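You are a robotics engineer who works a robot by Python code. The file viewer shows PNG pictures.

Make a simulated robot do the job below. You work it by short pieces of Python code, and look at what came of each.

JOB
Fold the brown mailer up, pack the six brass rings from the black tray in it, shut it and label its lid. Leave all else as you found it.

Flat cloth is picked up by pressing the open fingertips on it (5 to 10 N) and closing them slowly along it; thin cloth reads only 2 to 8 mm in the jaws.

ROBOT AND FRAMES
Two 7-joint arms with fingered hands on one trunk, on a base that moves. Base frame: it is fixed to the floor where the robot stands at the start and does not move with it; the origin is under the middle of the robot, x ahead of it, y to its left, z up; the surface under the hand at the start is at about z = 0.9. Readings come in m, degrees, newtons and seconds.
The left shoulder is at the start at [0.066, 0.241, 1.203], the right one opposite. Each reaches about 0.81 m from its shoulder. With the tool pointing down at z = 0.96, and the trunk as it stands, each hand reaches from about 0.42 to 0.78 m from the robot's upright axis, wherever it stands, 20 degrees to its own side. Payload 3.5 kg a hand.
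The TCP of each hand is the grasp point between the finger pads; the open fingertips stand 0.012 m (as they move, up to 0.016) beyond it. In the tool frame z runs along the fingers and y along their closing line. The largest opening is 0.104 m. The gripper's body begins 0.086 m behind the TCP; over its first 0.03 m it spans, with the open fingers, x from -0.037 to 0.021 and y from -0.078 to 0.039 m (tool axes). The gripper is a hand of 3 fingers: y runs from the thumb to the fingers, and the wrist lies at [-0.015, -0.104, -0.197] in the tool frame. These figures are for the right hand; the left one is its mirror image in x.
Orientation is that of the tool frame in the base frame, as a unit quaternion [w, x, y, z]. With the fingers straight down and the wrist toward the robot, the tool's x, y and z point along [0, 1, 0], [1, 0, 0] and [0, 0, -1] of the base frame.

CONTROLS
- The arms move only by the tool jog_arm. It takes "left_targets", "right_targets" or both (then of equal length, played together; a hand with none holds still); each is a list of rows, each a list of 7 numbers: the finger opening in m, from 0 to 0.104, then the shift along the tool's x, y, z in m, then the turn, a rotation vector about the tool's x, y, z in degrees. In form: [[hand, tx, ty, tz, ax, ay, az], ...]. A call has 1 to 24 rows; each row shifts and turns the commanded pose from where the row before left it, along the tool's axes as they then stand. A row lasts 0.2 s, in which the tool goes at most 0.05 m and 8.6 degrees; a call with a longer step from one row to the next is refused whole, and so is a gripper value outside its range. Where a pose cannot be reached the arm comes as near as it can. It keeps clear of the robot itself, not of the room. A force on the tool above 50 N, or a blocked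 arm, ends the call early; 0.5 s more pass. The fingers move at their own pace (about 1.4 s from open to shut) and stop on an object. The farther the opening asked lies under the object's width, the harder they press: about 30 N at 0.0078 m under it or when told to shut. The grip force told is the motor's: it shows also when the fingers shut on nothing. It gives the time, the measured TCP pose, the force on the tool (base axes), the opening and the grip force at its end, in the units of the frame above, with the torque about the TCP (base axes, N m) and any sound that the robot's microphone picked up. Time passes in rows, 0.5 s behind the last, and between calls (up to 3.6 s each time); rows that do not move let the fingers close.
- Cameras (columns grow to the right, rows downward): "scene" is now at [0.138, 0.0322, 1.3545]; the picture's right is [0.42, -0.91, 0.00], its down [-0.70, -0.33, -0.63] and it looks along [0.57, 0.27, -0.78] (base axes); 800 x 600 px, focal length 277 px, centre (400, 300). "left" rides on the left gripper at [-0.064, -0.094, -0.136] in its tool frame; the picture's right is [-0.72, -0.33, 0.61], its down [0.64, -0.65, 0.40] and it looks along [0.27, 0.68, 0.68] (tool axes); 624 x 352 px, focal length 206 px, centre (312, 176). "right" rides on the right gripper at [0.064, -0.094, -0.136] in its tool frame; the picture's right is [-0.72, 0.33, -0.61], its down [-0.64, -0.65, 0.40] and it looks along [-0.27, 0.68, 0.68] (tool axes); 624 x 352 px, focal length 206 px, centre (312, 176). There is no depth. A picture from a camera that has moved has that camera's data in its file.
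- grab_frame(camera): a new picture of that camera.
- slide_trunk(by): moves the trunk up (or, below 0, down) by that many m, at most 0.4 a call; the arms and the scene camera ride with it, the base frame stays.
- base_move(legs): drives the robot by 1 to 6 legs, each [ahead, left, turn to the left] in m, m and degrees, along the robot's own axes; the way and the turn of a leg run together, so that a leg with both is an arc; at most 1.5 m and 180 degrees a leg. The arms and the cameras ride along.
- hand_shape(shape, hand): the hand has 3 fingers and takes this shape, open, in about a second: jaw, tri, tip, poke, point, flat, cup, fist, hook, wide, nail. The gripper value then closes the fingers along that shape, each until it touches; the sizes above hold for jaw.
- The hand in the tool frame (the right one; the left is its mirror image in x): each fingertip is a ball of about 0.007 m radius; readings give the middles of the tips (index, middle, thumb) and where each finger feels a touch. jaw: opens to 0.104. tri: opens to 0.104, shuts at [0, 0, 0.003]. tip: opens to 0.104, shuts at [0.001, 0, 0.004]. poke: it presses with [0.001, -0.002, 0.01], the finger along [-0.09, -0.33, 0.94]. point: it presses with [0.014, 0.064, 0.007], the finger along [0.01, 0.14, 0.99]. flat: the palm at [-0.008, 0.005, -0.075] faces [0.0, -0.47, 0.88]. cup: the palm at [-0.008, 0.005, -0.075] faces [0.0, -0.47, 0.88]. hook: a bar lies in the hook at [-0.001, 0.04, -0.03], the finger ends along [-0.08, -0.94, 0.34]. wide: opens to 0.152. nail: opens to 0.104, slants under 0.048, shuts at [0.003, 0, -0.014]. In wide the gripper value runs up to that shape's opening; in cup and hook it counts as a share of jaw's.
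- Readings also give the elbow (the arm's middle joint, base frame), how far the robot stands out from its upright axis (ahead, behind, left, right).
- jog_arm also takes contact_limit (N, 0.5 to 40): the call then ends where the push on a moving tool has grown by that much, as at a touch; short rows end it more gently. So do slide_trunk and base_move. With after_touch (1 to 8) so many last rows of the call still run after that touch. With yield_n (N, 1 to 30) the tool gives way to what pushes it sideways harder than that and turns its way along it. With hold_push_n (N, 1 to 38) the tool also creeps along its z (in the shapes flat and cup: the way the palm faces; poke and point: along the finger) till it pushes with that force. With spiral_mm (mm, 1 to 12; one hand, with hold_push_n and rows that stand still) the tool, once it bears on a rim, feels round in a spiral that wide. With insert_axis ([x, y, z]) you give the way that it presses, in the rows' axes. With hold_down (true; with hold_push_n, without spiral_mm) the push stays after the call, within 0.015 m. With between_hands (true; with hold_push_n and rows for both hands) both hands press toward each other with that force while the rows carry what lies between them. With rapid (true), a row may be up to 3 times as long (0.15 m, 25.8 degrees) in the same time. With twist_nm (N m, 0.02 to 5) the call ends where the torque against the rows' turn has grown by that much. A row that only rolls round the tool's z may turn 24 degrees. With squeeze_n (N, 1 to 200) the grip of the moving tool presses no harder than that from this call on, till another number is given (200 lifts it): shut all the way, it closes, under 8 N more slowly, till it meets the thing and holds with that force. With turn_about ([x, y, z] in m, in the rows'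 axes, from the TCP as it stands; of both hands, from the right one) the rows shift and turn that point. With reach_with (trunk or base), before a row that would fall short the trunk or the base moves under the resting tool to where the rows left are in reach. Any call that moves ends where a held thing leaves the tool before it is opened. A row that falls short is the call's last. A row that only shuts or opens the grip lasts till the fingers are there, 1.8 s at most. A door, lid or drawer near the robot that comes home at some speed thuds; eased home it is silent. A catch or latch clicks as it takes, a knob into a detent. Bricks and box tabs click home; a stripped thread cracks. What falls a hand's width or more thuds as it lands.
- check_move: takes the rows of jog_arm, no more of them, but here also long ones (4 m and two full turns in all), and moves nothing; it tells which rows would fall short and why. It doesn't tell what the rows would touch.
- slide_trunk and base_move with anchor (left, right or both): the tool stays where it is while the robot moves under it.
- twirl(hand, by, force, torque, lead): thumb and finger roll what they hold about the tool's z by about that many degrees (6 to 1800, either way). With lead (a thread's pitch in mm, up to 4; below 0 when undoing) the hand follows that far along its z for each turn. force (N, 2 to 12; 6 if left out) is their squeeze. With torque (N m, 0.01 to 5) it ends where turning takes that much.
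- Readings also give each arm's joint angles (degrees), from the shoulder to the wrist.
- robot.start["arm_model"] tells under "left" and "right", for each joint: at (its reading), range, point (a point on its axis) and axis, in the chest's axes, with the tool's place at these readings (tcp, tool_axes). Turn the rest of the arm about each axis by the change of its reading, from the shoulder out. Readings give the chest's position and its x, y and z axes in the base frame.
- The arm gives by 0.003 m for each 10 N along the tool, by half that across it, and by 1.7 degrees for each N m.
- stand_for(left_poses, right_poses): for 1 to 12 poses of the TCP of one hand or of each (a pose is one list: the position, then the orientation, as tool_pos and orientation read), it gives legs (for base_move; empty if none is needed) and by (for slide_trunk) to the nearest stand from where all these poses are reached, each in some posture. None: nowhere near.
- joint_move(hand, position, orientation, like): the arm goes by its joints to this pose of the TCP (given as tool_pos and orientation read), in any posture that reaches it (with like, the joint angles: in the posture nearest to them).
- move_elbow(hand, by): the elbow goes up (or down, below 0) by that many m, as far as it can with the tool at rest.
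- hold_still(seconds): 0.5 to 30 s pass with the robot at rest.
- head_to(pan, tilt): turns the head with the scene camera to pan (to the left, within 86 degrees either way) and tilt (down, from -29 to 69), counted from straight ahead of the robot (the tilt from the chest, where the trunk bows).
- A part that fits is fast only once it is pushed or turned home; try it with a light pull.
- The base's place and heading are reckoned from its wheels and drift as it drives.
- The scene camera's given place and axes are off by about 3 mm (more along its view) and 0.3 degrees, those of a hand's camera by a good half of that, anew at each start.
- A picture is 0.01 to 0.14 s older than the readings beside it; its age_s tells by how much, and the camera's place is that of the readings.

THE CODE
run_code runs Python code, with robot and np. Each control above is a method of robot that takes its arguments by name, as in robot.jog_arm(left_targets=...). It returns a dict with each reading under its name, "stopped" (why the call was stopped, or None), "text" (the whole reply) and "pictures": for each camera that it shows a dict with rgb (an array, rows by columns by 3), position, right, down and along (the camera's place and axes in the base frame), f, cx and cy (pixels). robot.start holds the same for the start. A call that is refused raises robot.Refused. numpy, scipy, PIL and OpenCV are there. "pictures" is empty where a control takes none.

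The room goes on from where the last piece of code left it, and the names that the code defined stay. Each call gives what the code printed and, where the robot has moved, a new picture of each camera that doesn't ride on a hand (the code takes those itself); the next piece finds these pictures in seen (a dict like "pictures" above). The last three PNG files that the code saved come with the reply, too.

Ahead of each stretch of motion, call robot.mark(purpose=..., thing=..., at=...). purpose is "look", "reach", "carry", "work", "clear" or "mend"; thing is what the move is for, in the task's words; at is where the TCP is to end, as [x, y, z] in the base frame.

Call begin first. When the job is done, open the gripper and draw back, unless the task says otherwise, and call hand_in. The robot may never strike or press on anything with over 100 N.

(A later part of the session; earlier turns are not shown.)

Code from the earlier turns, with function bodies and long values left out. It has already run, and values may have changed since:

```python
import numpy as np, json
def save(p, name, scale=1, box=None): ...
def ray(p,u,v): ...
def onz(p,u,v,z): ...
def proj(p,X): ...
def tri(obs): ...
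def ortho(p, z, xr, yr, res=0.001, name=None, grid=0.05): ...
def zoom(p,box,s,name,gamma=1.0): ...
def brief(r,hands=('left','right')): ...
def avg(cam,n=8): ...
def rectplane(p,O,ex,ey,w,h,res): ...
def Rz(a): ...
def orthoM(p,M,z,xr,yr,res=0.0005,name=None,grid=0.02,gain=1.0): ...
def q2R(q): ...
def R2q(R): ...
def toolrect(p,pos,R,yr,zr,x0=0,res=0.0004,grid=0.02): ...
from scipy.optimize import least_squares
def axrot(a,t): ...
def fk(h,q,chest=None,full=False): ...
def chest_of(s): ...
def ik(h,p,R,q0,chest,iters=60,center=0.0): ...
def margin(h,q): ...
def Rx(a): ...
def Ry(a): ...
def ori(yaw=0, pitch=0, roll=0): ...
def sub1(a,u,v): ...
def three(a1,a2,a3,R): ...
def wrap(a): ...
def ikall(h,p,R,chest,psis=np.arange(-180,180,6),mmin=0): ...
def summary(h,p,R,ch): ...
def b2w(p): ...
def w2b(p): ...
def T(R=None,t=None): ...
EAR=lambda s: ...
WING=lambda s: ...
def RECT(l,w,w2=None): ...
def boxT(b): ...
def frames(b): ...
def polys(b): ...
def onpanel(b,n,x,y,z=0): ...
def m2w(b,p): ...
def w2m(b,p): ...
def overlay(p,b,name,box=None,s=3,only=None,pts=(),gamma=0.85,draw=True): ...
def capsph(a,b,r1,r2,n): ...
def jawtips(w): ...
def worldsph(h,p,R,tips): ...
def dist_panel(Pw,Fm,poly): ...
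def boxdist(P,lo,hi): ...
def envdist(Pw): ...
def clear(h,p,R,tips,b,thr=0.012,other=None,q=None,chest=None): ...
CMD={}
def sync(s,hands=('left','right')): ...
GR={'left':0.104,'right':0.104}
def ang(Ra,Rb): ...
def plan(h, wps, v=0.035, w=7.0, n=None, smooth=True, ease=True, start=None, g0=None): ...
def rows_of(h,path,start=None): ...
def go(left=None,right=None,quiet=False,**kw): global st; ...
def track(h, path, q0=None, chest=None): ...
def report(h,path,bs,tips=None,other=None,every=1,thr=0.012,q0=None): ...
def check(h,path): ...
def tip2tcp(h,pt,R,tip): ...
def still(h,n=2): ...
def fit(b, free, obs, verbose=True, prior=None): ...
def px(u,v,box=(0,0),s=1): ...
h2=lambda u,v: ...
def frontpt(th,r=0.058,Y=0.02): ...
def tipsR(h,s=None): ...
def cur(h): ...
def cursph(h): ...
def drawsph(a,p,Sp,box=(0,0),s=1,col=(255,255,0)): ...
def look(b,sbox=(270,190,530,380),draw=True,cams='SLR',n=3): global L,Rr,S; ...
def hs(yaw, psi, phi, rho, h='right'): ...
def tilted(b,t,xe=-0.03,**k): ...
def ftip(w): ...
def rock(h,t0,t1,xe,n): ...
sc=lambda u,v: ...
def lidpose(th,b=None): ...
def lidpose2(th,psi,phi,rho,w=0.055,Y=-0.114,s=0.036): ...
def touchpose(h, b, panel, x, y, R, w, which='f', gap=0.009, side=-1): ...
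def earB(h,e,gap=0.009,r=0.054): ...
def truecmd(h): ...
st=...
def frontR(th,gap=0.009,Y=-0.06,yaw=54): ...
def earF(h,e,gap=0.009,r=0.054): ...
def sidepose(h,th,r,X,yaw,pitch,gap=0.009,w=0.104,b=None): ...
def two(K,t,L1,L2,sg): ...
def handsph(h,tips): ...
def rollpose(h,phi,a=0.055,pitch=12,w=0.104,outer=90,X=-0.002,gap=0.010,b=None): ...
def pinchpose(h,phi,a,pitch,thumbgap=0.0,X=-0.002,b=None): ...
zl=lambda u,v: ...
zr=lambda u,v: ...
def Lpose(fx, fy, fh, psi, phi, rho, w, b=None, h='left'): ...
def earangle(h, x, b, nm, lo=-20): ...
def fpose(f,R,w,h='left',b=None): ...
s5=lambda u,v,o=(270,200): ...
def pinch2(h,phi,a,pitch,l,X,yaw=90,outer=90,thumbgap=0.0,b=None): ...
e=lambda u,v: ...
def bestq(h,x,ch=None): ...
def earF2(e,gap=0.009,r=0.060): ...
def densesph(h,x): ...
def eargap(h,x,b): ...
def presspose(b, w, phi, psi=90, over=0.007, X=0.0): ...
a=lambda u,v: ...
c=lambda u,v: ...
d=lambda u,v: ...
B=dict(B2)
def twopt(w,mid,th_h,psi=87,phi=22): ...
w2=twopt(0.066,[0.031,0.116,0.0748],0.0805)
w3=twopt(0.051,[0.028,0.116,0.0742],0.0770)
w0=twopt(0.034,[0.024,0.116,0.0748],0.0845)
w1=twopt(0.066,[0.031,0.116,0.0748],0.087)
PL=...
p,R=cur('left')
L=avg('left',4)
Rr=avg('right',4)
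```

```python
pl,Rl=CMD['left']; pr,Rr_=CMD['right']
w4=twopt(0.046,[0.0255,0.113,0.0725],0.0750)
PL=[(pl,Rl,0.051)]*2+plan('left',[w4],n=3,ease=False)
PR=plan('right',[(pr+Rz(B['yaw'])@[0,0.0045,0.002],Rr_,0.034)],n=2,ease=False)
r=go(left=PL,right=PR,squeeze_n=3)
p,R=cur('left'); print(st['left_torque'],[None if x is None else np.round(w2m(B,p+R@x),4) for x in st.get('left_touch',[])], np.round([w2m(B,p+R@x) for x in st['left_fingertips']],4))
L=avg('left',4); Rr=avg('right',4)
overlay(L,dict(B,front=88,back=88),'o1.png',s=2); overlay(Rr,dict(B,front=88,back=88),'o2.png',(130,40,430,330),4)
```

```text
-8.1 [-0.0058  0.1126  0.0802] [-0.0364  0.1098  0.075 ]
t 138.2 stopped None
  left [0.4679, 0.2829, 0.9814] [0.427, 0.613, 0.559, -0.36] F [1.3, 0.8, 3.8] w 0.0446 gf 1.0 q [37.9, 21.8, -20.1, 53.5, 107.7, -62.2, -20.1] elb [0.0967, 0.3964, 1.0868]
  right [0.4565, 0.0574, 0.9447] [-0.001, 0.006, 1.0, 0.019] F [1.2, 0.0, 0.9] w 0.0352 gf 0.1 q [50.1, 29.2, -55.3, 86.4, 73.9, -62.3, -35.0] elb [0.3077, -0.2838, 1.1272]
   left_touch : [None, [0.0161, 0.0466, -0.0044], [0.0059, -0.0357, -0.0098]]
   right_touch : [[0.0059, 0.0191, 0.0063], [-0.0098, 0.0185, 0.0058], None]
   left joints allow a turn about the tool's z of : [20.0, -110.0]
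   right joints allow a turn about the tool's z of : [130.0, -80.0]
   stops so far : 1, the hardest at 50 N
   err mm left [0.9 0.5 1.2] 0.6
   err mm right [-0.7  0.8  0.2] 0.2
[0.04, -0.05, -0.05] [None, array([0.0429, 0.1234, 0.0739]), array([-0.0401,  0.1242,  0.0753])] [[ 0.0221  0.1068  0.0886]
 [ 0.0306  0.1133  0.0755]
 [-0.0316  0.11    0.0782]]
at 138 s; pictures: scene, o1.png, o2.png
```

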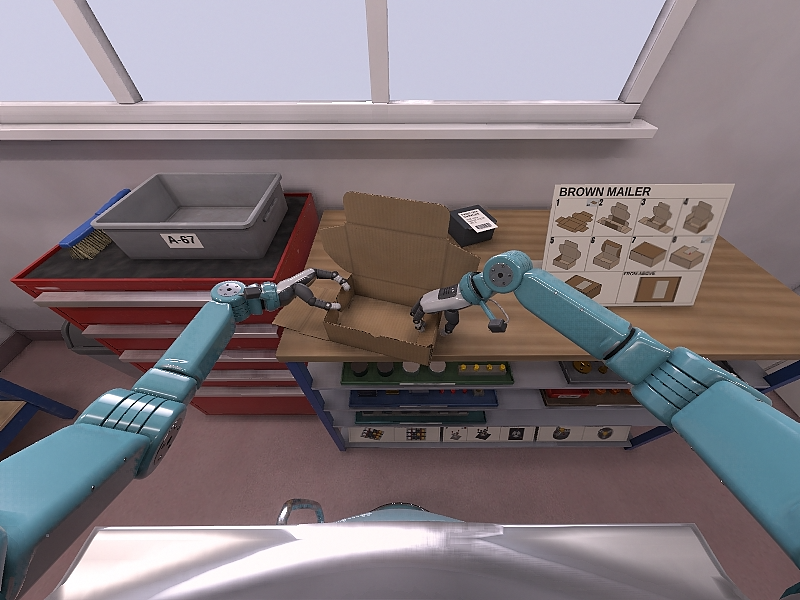

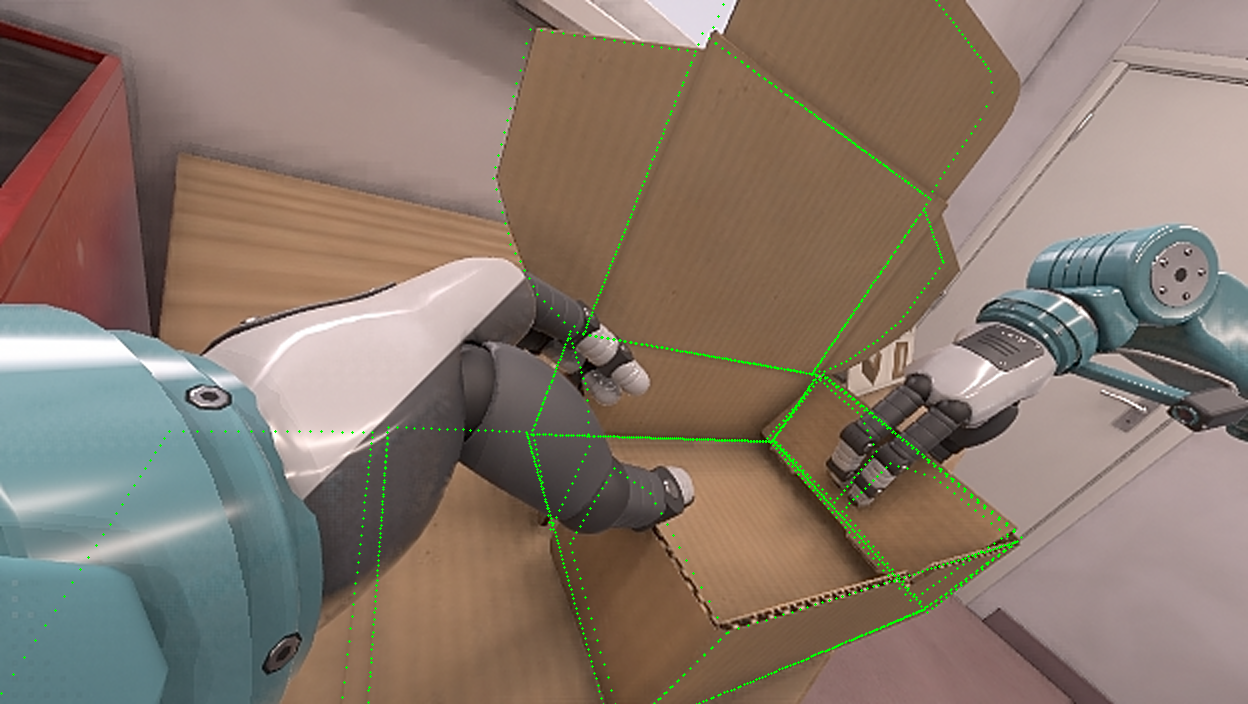

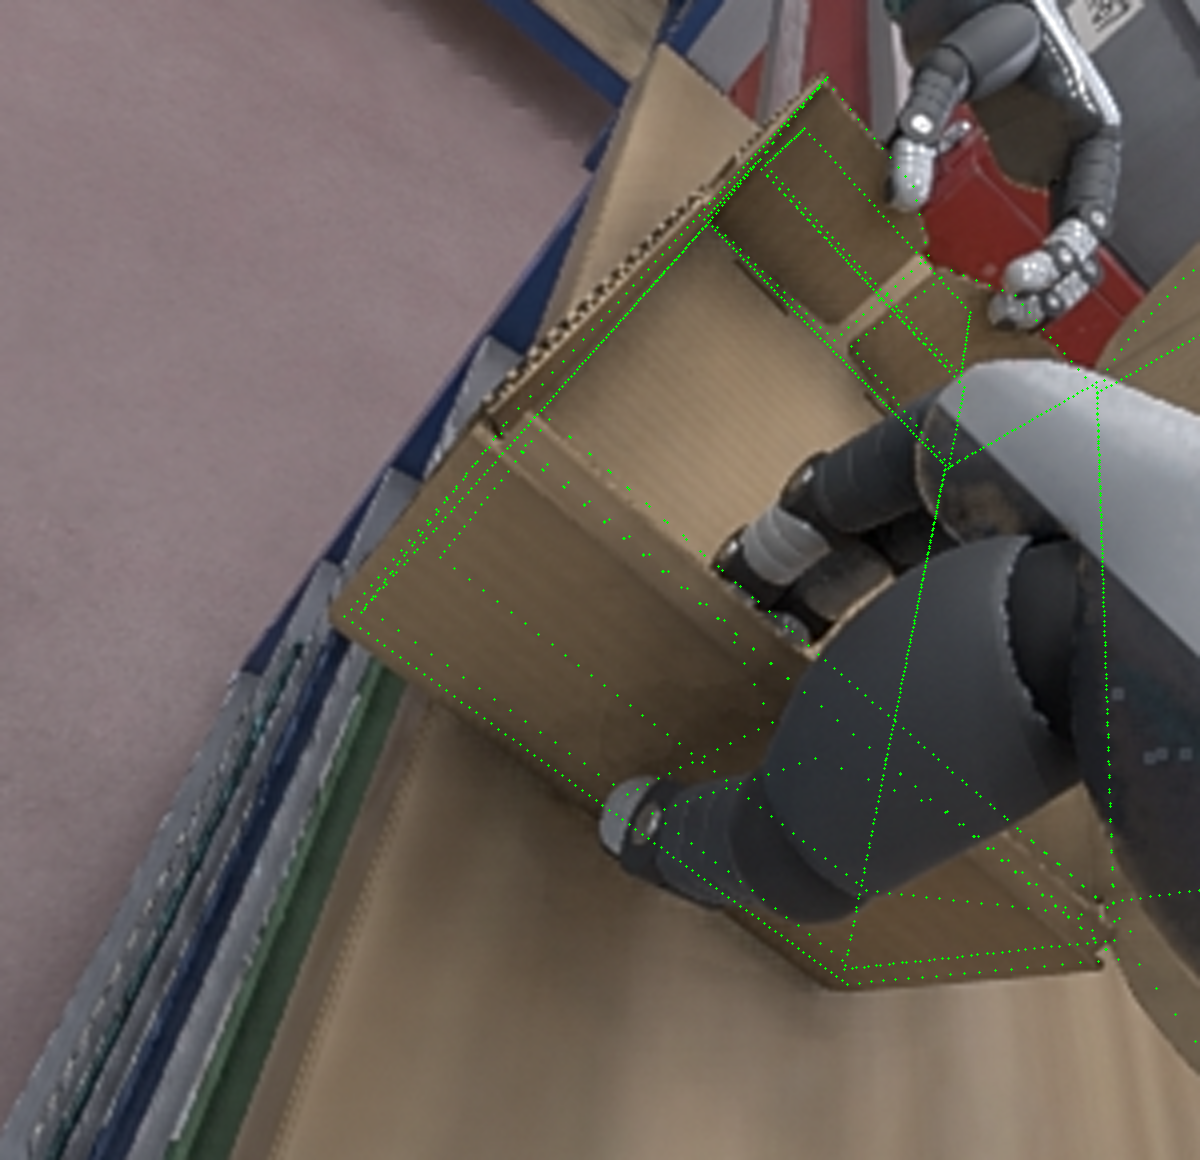

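```python
B.update(front=90,back=90)
x=pinch2('right',180,0.046,2,88,-0.010,90,90)[0]
print(np.round(w2m(B,CMD['right'][0]),4),np.round(w2m(B,x[0]),4),x[2])
P=plan('right',[(x[0],x[1],0.0)],n=5,ease=False)+[(x[0],x[1],0.0)]*2
robot.mark(purpose='work',thing='right inner panel of the mailer',at=list(map(float,x[0])))
r=go(right=P,contact_limit=16,squeeze_n=20); brief(r,('left',))
L=avg('left',6); Rr=avg('right',4)
overlay(L,B,'o1.png',s=2,draw=False); overlay(Rr,dict(B,oR=90,lR=90,iR=90),'o2.png',(130,40,430,330),4)
```

```text
[-0.0122 -0.1134  0.0445] [-0.0125 -0.1176  0.0373] 0.008975441483588238
t 140.0 stopped None
  right [0.4559, 0.0545, 0.9409] [0.001, 0.006, 1.0, 0.017] F [-2.1, -1.0, 5.0] w 0.0154 gf 20.0 q [49.6, 29.5, -55.4, 86.4, 73.6, -62.0, -35.4] elb [0.3036, -0.2843, 1.1275]
   left_mean force : [0.94, 0.0, 4.0]
   left_touch : [None, [0.0171, 0.046, -0.0051], [0.0071, -0.0395, -0.0145]]
   right_mean force : [-1.84, -1.73, 4.42]
   right_touch : [[0.0059, 0.0084, 0.0038], [-0.0112, 0.008, 0.0031], [0.0016, -0.0044, 0.0012]]
   right joints allow a turn about the tool's z of : [140.0, -80.0]
   stops so far : 1, the hardest at 50 N
   err mm right [-0.9  2.1  3.6] 0.2
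t 140.0 stopped None
  left [0.4674, 0.2833, 0.9813] [0.428, 0.615, 0.558, -0.358] F [0.4, -0.2, 4.1] w 0.0457 gf 0.5 q [37.9, 21.8, -20.1, 53.2, 107.8, -62.3, -20.4] elb [0.0967, 0.3964, 1.0868]
   left_mean force : [0.94, 0.0, 4.0]
   left_touch : [None, [0.0171, 0.046, -0.0051], [0.0071, -0.0395, -0.0145]]
   right_mean force : [-1.84, -1.73, 4.42]
   right_touch : [[0.0059, 0.0084, 0.0038], [-0.0112, 0.008, 0.0031], [0.0016, -0.0044, 0.0012]]
   right joints allow a turn about the tool's z of : [140.0, -80.0]
   stops so far : 1, the hardest at 50 N
at 140 s; pictures: scene, o1.png, o2.png
```

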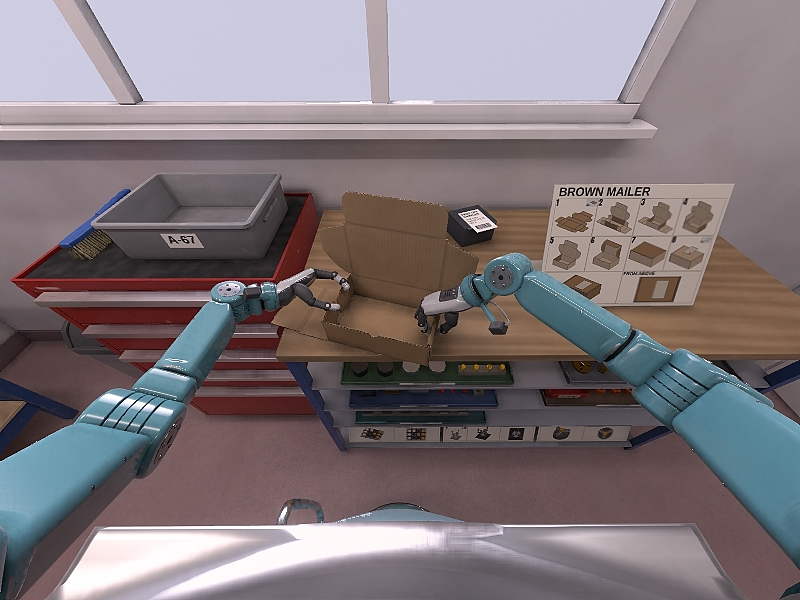

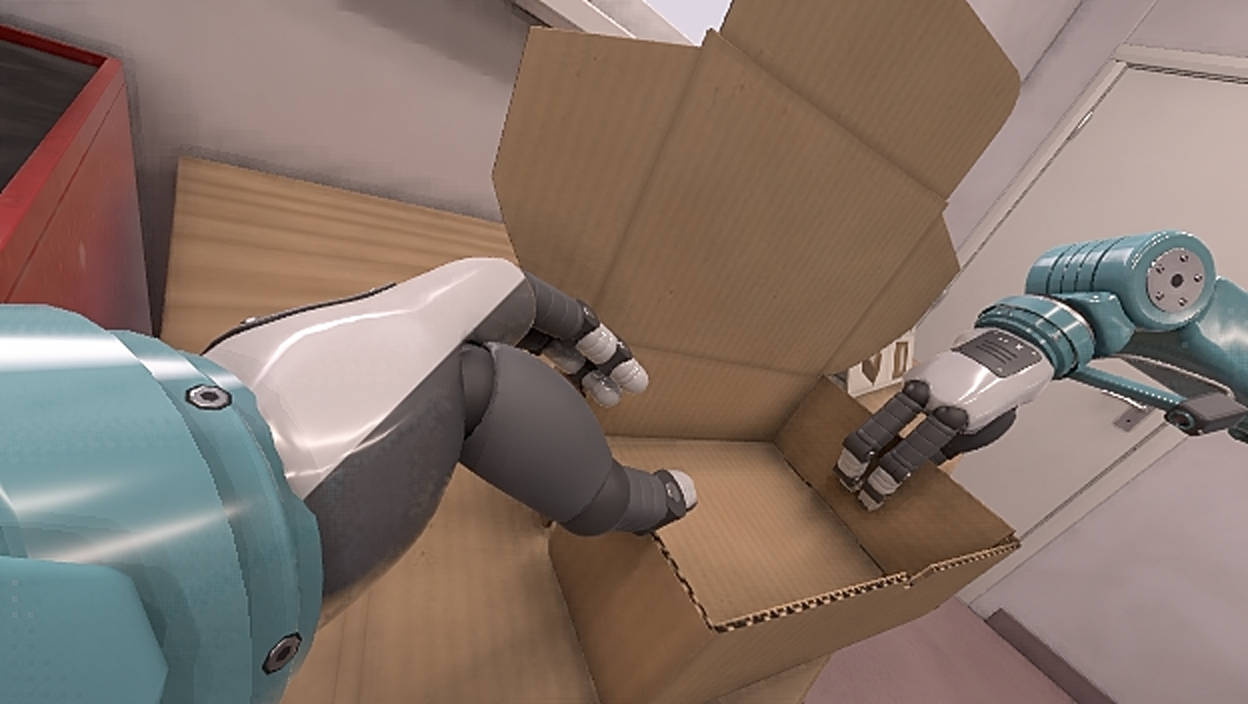

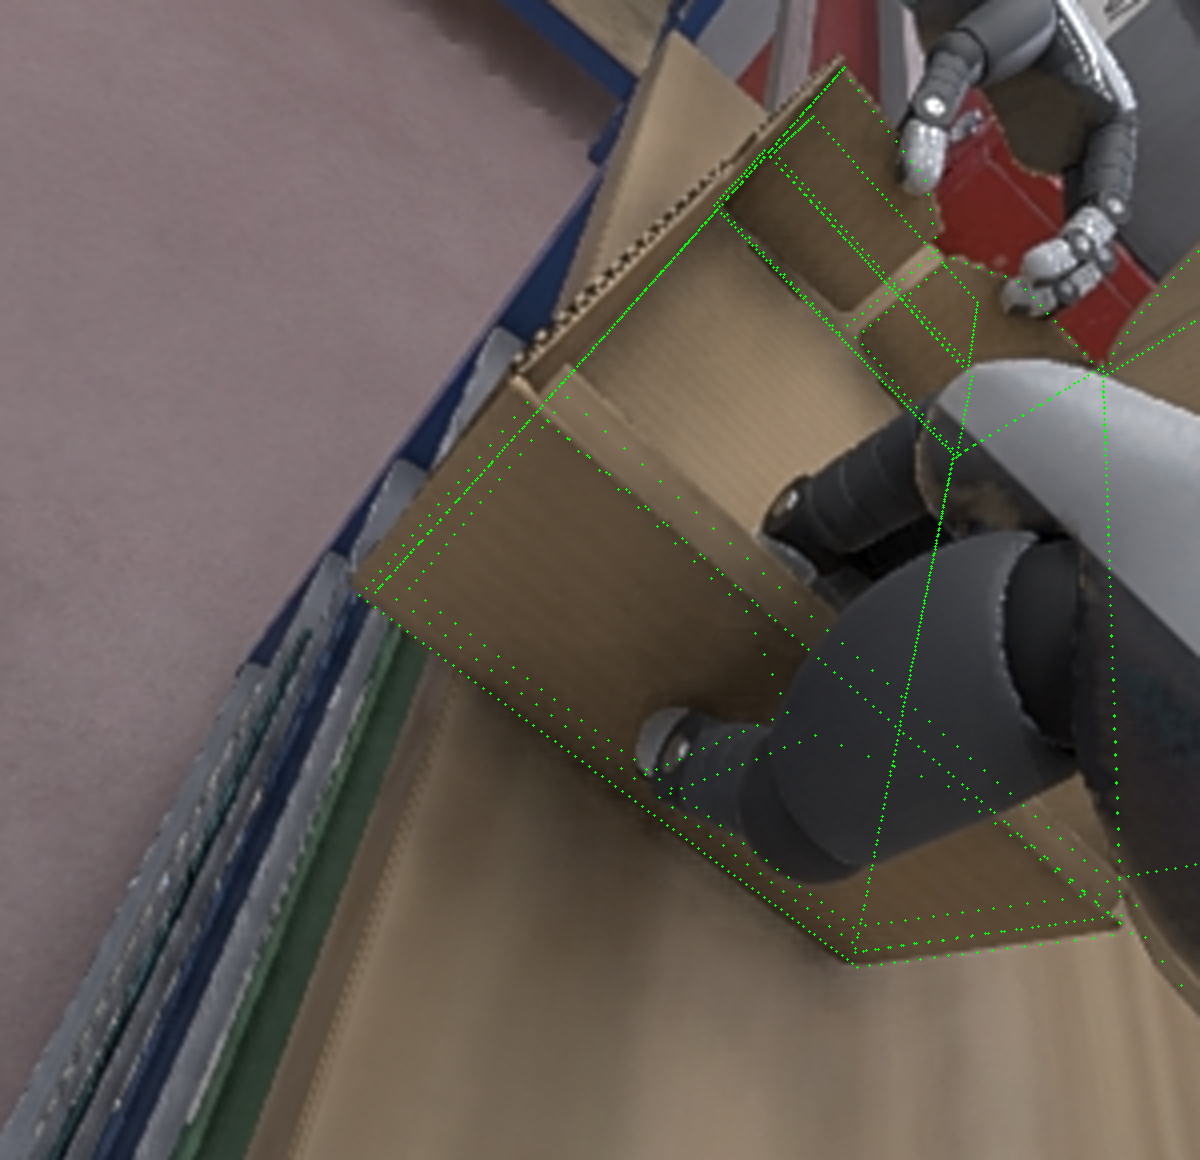

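```python
L=avg('left',12)
zoom(L,(370,175,530,325),8,'z2.png',0.55)
c=lambda u,v:px(u,v,(130,40),4)
zoom(Rr,(230,105,310,175),14,'z1.png',0.7)
print([k for k in st if 'sound' in k or 'hear' in k], st['right_fingertips'])
```

```text
[] [[0.0063, 0.0131, 0.0035], [-0.0114, 0.013, 0.003], [0.0012, -0.0095, 0.0013]]
at 140 s; pictures: z2.png, z1.png
```

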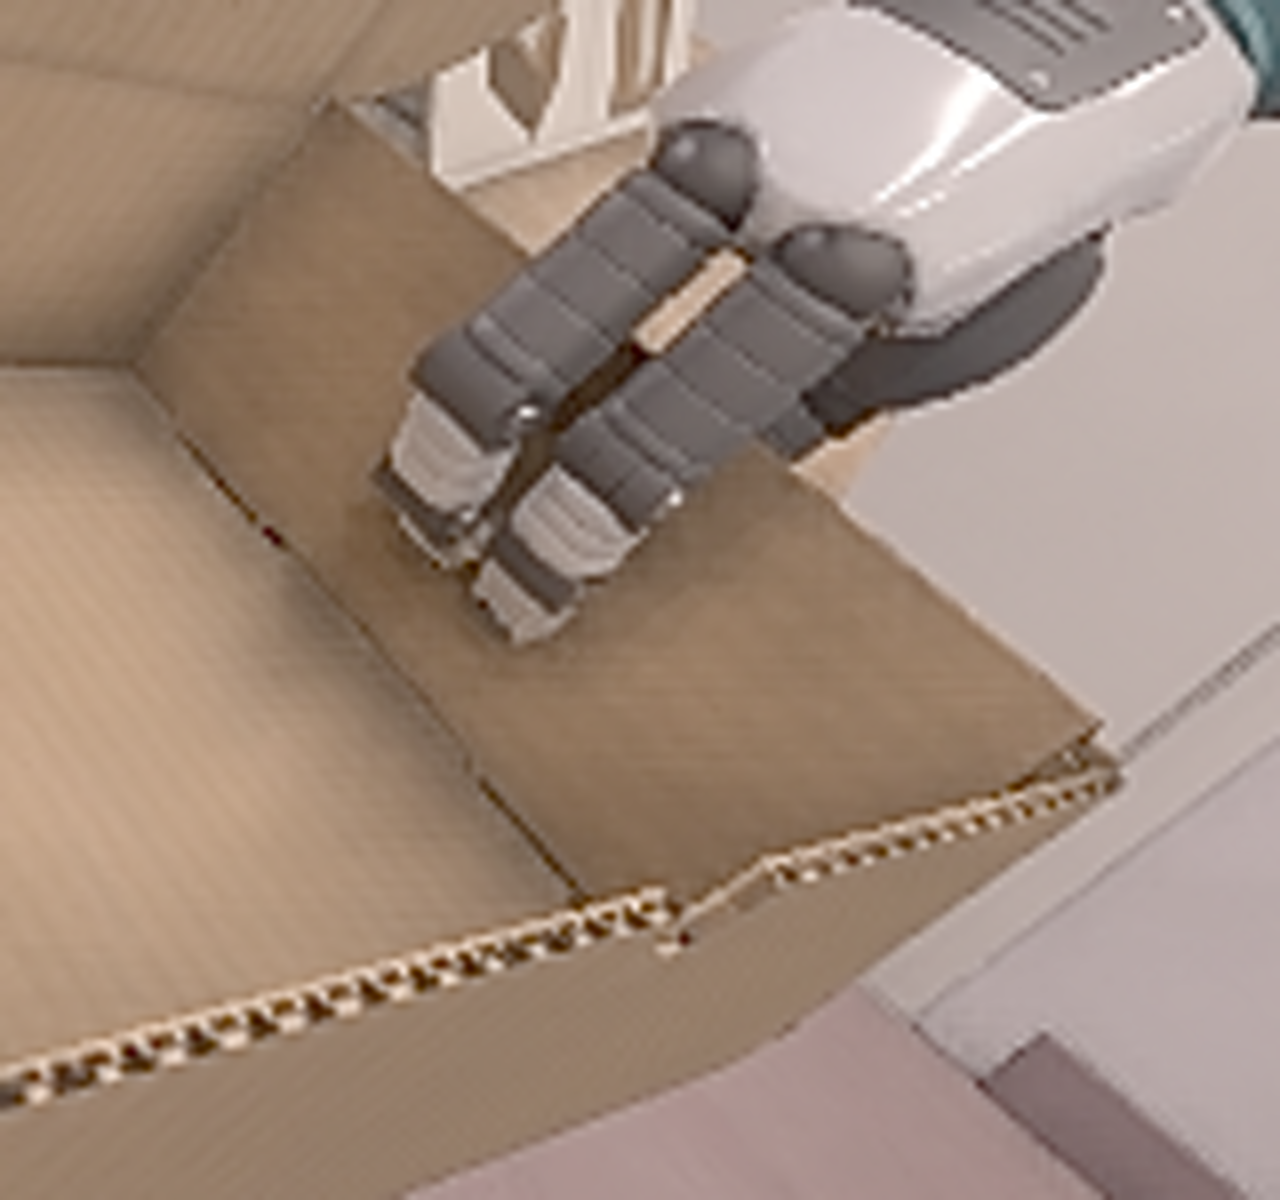

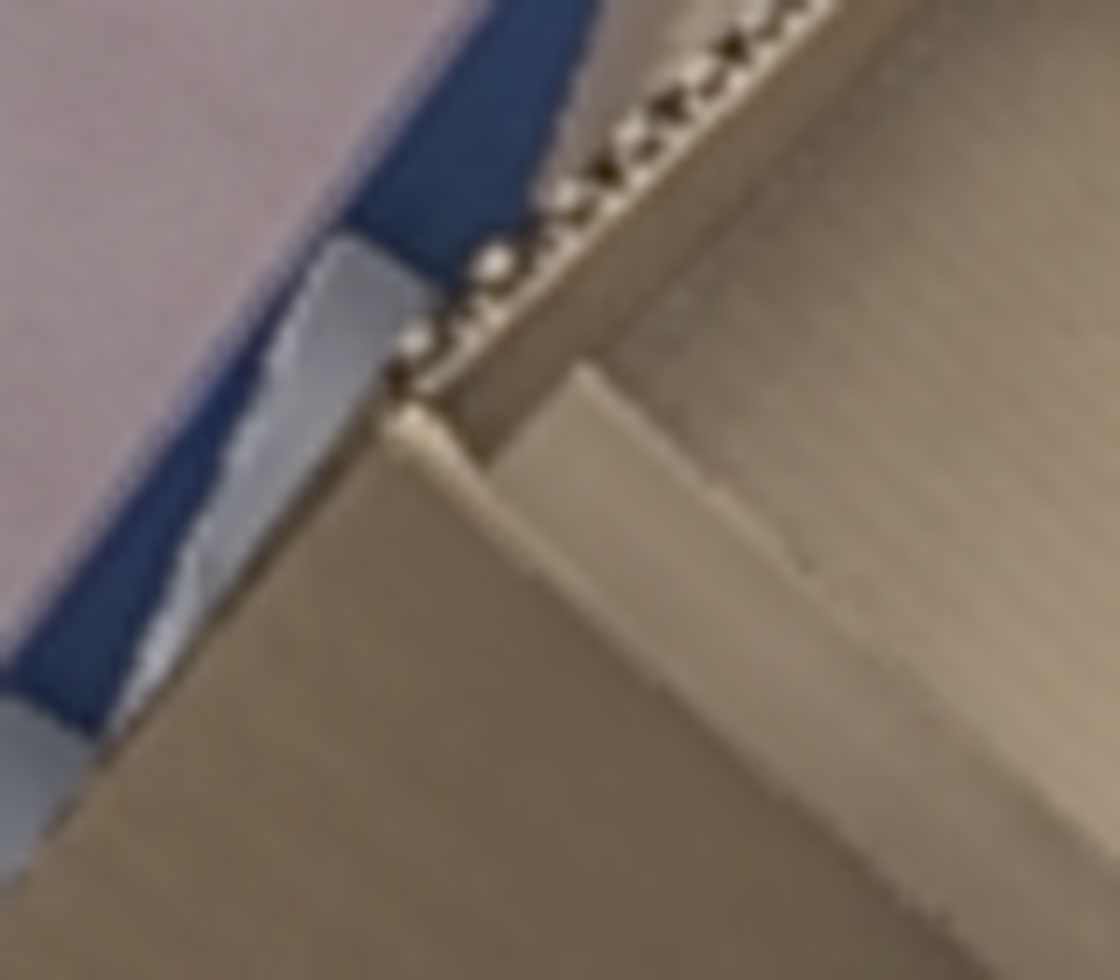

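```python
for l in (50,64,77,90):
    b=dict(B,oR=90,lR=l,iR=180-l); A=proj(Rr,onpanel(b,'lR',0,-0.076,-0.0014)); C=proj(Rr,onpanel(b,'lR',0.007,-0.076,-0.0014)); print(l,np.round(C-A,1),np.round((C-[230,105])*14))
p,R=CMD['right']
P=[(p-[0,0,0.001],R,0.0),(p-[0,0,0.002],R,0.0),(p-[0,0,0.002],R,0.0)]
r=go(right=P,squeeze_n=40)
print(st['right_fingertips'])
```

```text
50 [ 7.4 -8.4] [622. 443.]
64 [ 6.9 -7.8] [620. 444.]
77 [ 6.1 -6.9] [612. 452.]
90 [ 4.9 -5.7] [600. 465.]
t 140.7 stopped None
  right [0.4561, 0.0523, 0.9398] [0.001, 0.006, 1.0, 0.017] F [-2.4, -3.7, 6.5] w 0.0132 gf 30.0 q [49.5, 29.6, -55.5, 86.5, 73.6, -62.0, -35.4] elb [0.3062, -0.2861, 1.1259]
   left_touch : [None, [0.0167, 0.0462, -0.0047], [0.0069, -0.0393, -0.0142]]
   right_touch : [[0.0038, 0.0079, 0.0029], [-0.0117, 0.0073, 0.0028], [0.0006, -0.003, 0.0001]]
   right joints allow a turn about the tool's z of : [140.0, -80.0]
   stops so far : 1, the hardest at 50 N
   err mm right [-0.7 -0.1  4.5] 0.2
[[0.0038, 0.0117, 0.0033], [-0.0108, 0.0119, 0.0032], [0.0006, -0.0083, 0.0015]]
at 141 s; pictures: scene
```

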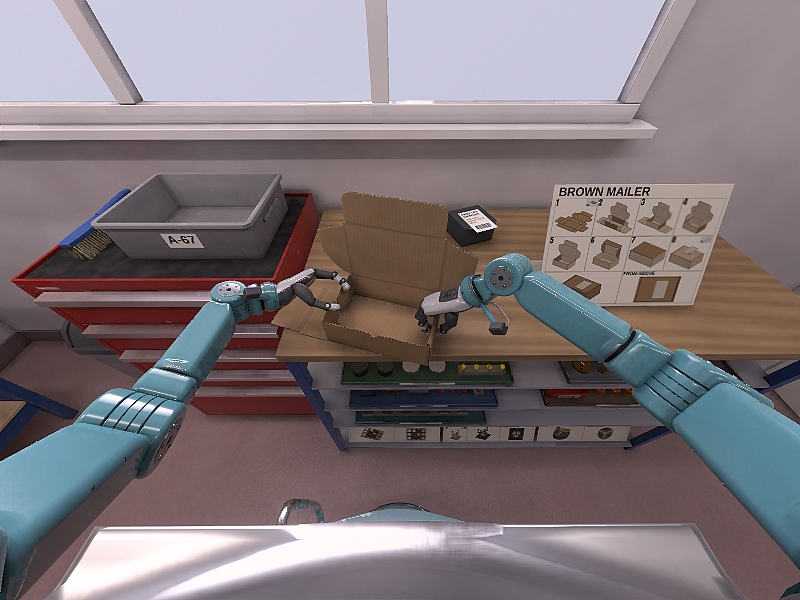

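```python
print(st['text'][-700:])
L=avg('left',12); Rr=avg('right',10)
zoom(L,(370,175,530,325),8,'z2.png',0.55)
zoom(Rr,(230,105,310,175),14,'z1.png',0.7)
zoom(Rr,(370,230,440,290),16,'z3.png',0.7)
```

```text
hape: jaw
right_fingertips: [[0.0038, 0.0117, 0.0033], [-0.0108, 0.0119, 0.0032], [0.0006, -0.0083, 0.0015]]
right_touch: [[0.0038, 0.0079, 0.0029], [-0.0117, 0.0073, 0.0028], [0.0006, -0.003, 0.0001]]
right_joint angles: [49.5, 29.6, -55.5, 86.5, 73.6, -62.0, -35.4]
right_elbow: [0.3062, -0.2861, 1.1259]
right joints allow a turn about the tool's z of: [140.0, -80.0]
trunk travel left (down, up): [-0.4, 0.354]
robot x, y, heading: [-0.0346, 0.0112, 15.2]
stands out: [0.629, 0.24, 0.411, 0.446]
chest position: [-0.0138, 0.0126, 1.3067]
chest axes: [[0.9642, 0.2584, -0.0604], [-0.2588, 0.9659, 0.0002], [0.0584, 0.0154, 0.9982]]
head pan, tilt: [-0.1, 48.1]
stops so far: 1, the hardest at 50 N
at 141 s; pictures: z2.png, z1.png, z3.png
```

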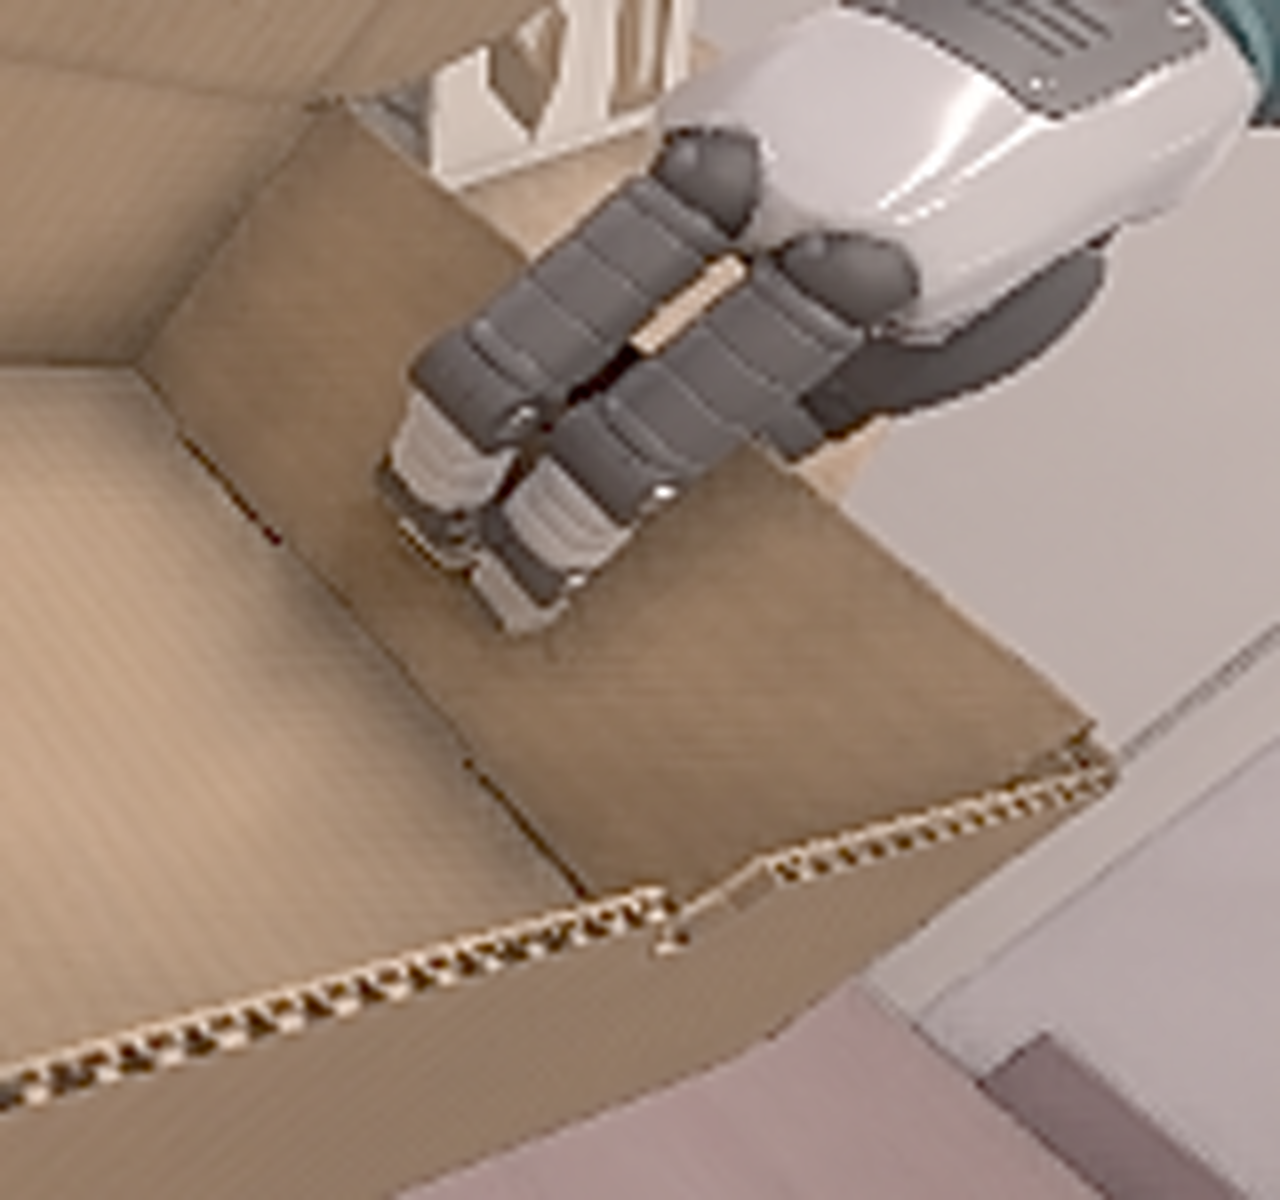

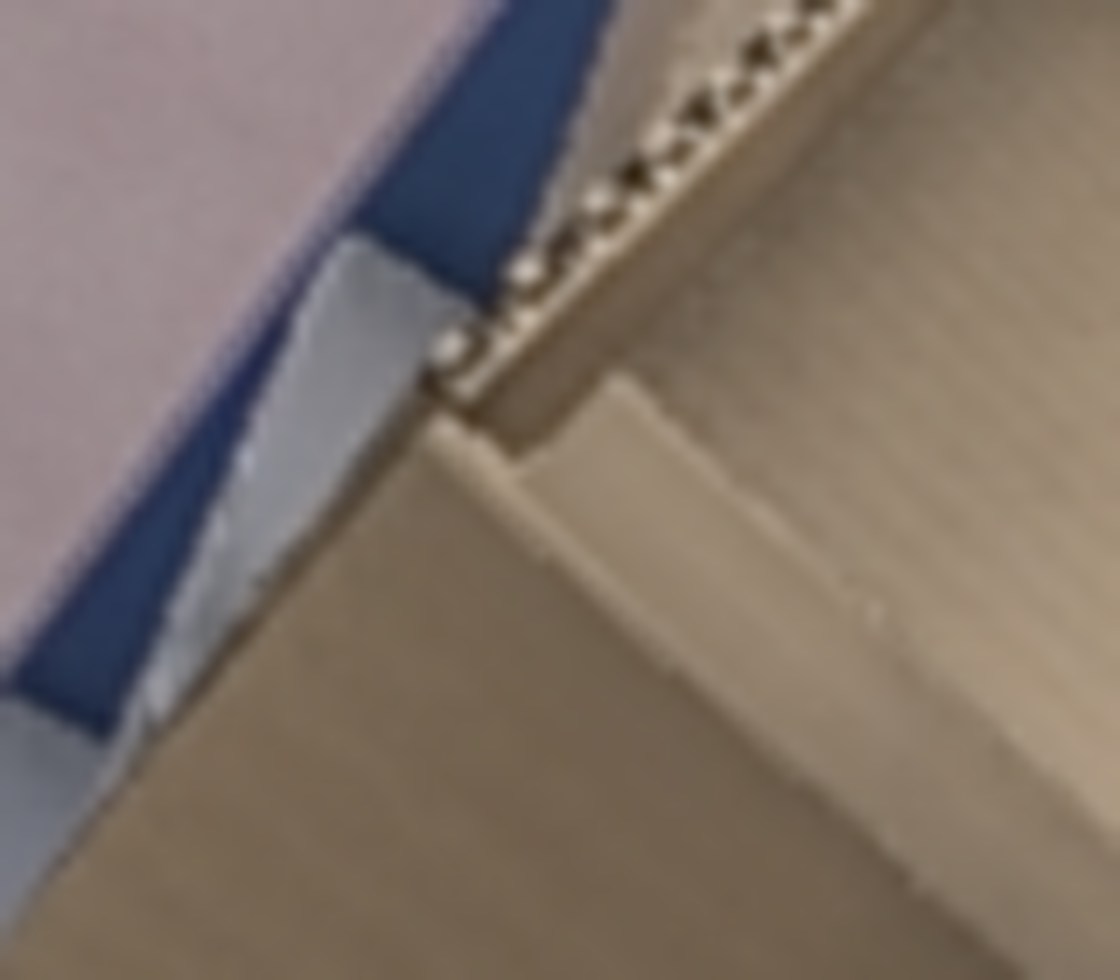

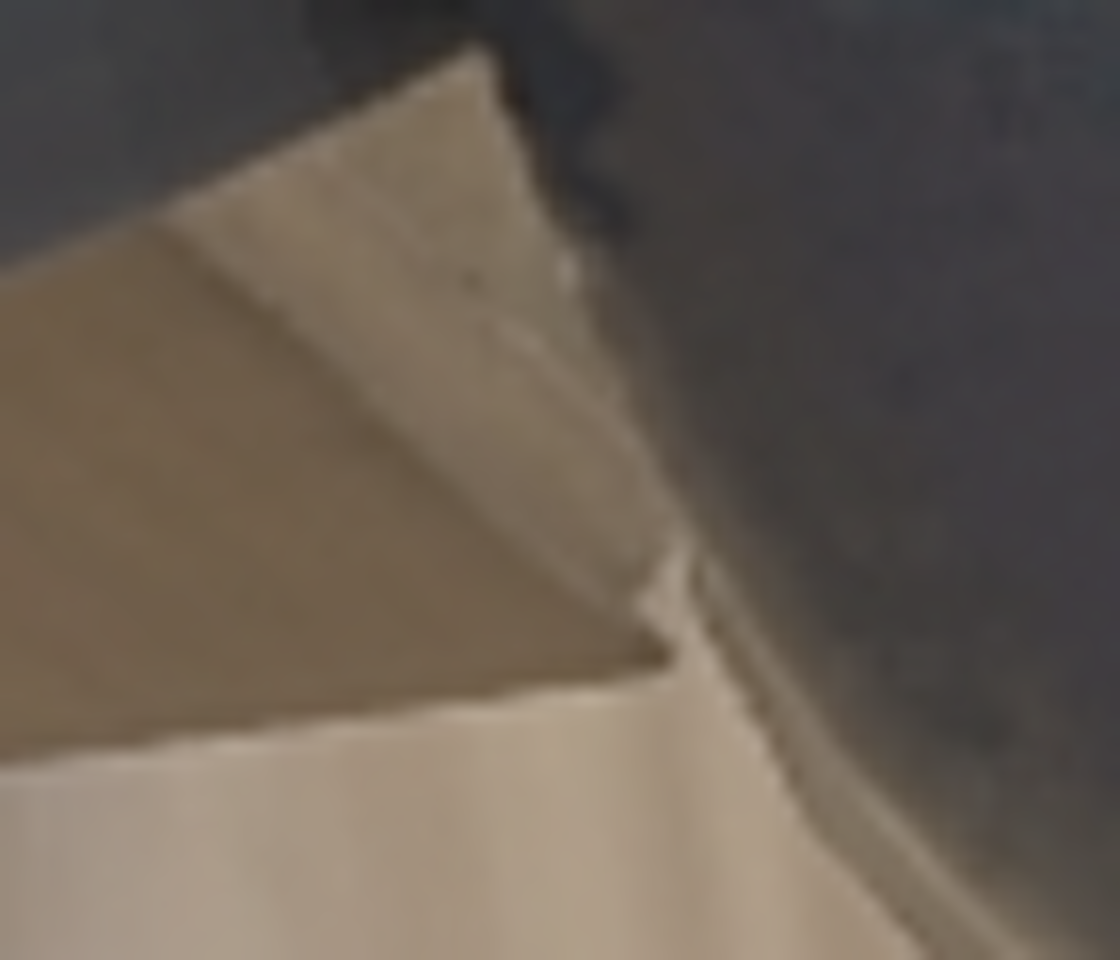

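```python
d=lambda u,v:px(u,v,(370,175),8); c=lambda u,v:px(u,v,(230,105),14)
def T2(pl,pr):
    X=tri([(L,*pl),(Rr,*pr)]) if False else None
    A=np.zeros((3,3)); bb_=np.zeros(3)
    for p,uv in ((L,pl),(Rr,pr)):
        v=p['along']+p['right']*(uv[0]-p['cx'])/p['f']+p['down']*(uv[1]-p['cy'])/p['f']; v/=np.linalg.norm(v); M=np.eye(3)-np.outer(v,v); A+=M; bb_+=M@p['position']
    return np.round(w2m(B,np.linalg.solve(A,bb_)),4)
print('ledge inner corner',T2(d(1095,720),c(617,372)))
print('front wall top corner',T2(d(1112,768),c(445,370)))
print('outer wall top corner',T2(d(1118,772),c(432,425)))
zoom(L,(490,255,520,285),36,'z2.png',0.6)
for l in (60,75,90):
    b=dict(B,oR=90,lR=l,iR=180-l)
    print(l,np.round((proj(L,onpanel(b,'iR',0,-0.076,-0.0014))-proj(L,onpanel(b,'front',0.076,0.1185)))*8),np.round((proj(L,onpanel(b,'lR',0.007,-0.076,-0.0014))-proj(L,onpanel(b,'front',0.076,0.1185)))*8))
```

```text
ledge inner corner [-0.0776 -0.1119  0.0816]
front wall top corner [-0.0829 -0.1146  0.077 ]
outer wall top corner [-0.0825 -0.1173  0.0762]
60 [  4. -33.] [ 16. -40.]
75 [ -7. -25.] [  5. -33.]
90 [-17. -17.] [ -6. -24.]
at 141 s; pictures: z2.png
```

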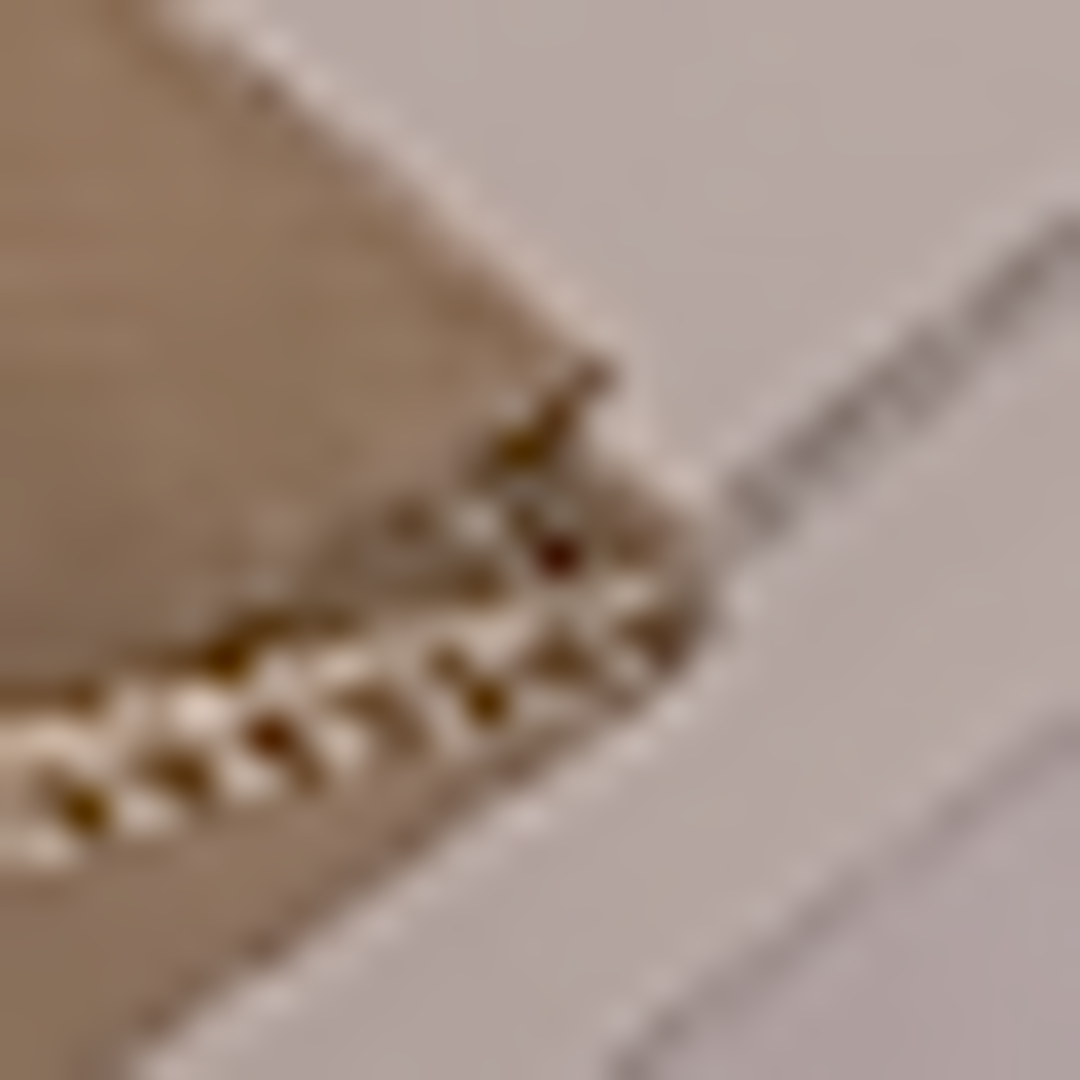

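```python
S=avg('scene',4)
obs=[(Rr,'oR',(0.078,-0.08),c(440,415)),(Rr,'front',(0.076,0.1185),c(445,372)),(L,'front',(0.076,0.1185),d(1110,770)),(L,'front',(0.076,-0.1185),h2(715,627)),(L,'base',((0.078,-0.1),(0.078,0.1)),d(20,364)),(L,'wL',(0.069,-0.122),h2(531,28)),(L,'lid',(0.153,-0.11),h2(946,204)),
(Rr,'oR',(0.078,0.08),px(670,655,(370,230),16))]
B2=fit(dict(B,oR=90,lR=50,iR=128),['x','y','yaw','back'],obs)
p,R=cur('right'); print([np.round(w2m(B2,p+R@x),4) for x in st['right_touch']])
overlay(L,B2,'o1.png',s=2); overlay(Rr,B2,'o2.png',(130,40,430,330),4)
```

```text
{'x': 0.4688, 'y': 0.1717, 'yaw': -1.9, 'back': 89.8} res [[-0.4, -2.9], [2.5, 1.9], [1.7, 0.2], [1.3, -2.3], [0.9, 0.0], [0.4, -1.1], [0.1, -1.6], [0.3, -1.2]]
[array([-0.0128, -0.1118,  0.0372]), array([ 0.0027, -0.1121,  0.0373]), array([-0.0094, -0.1227,  0.0396])]
at 141 s; pictures: o1.png, o2.png
```

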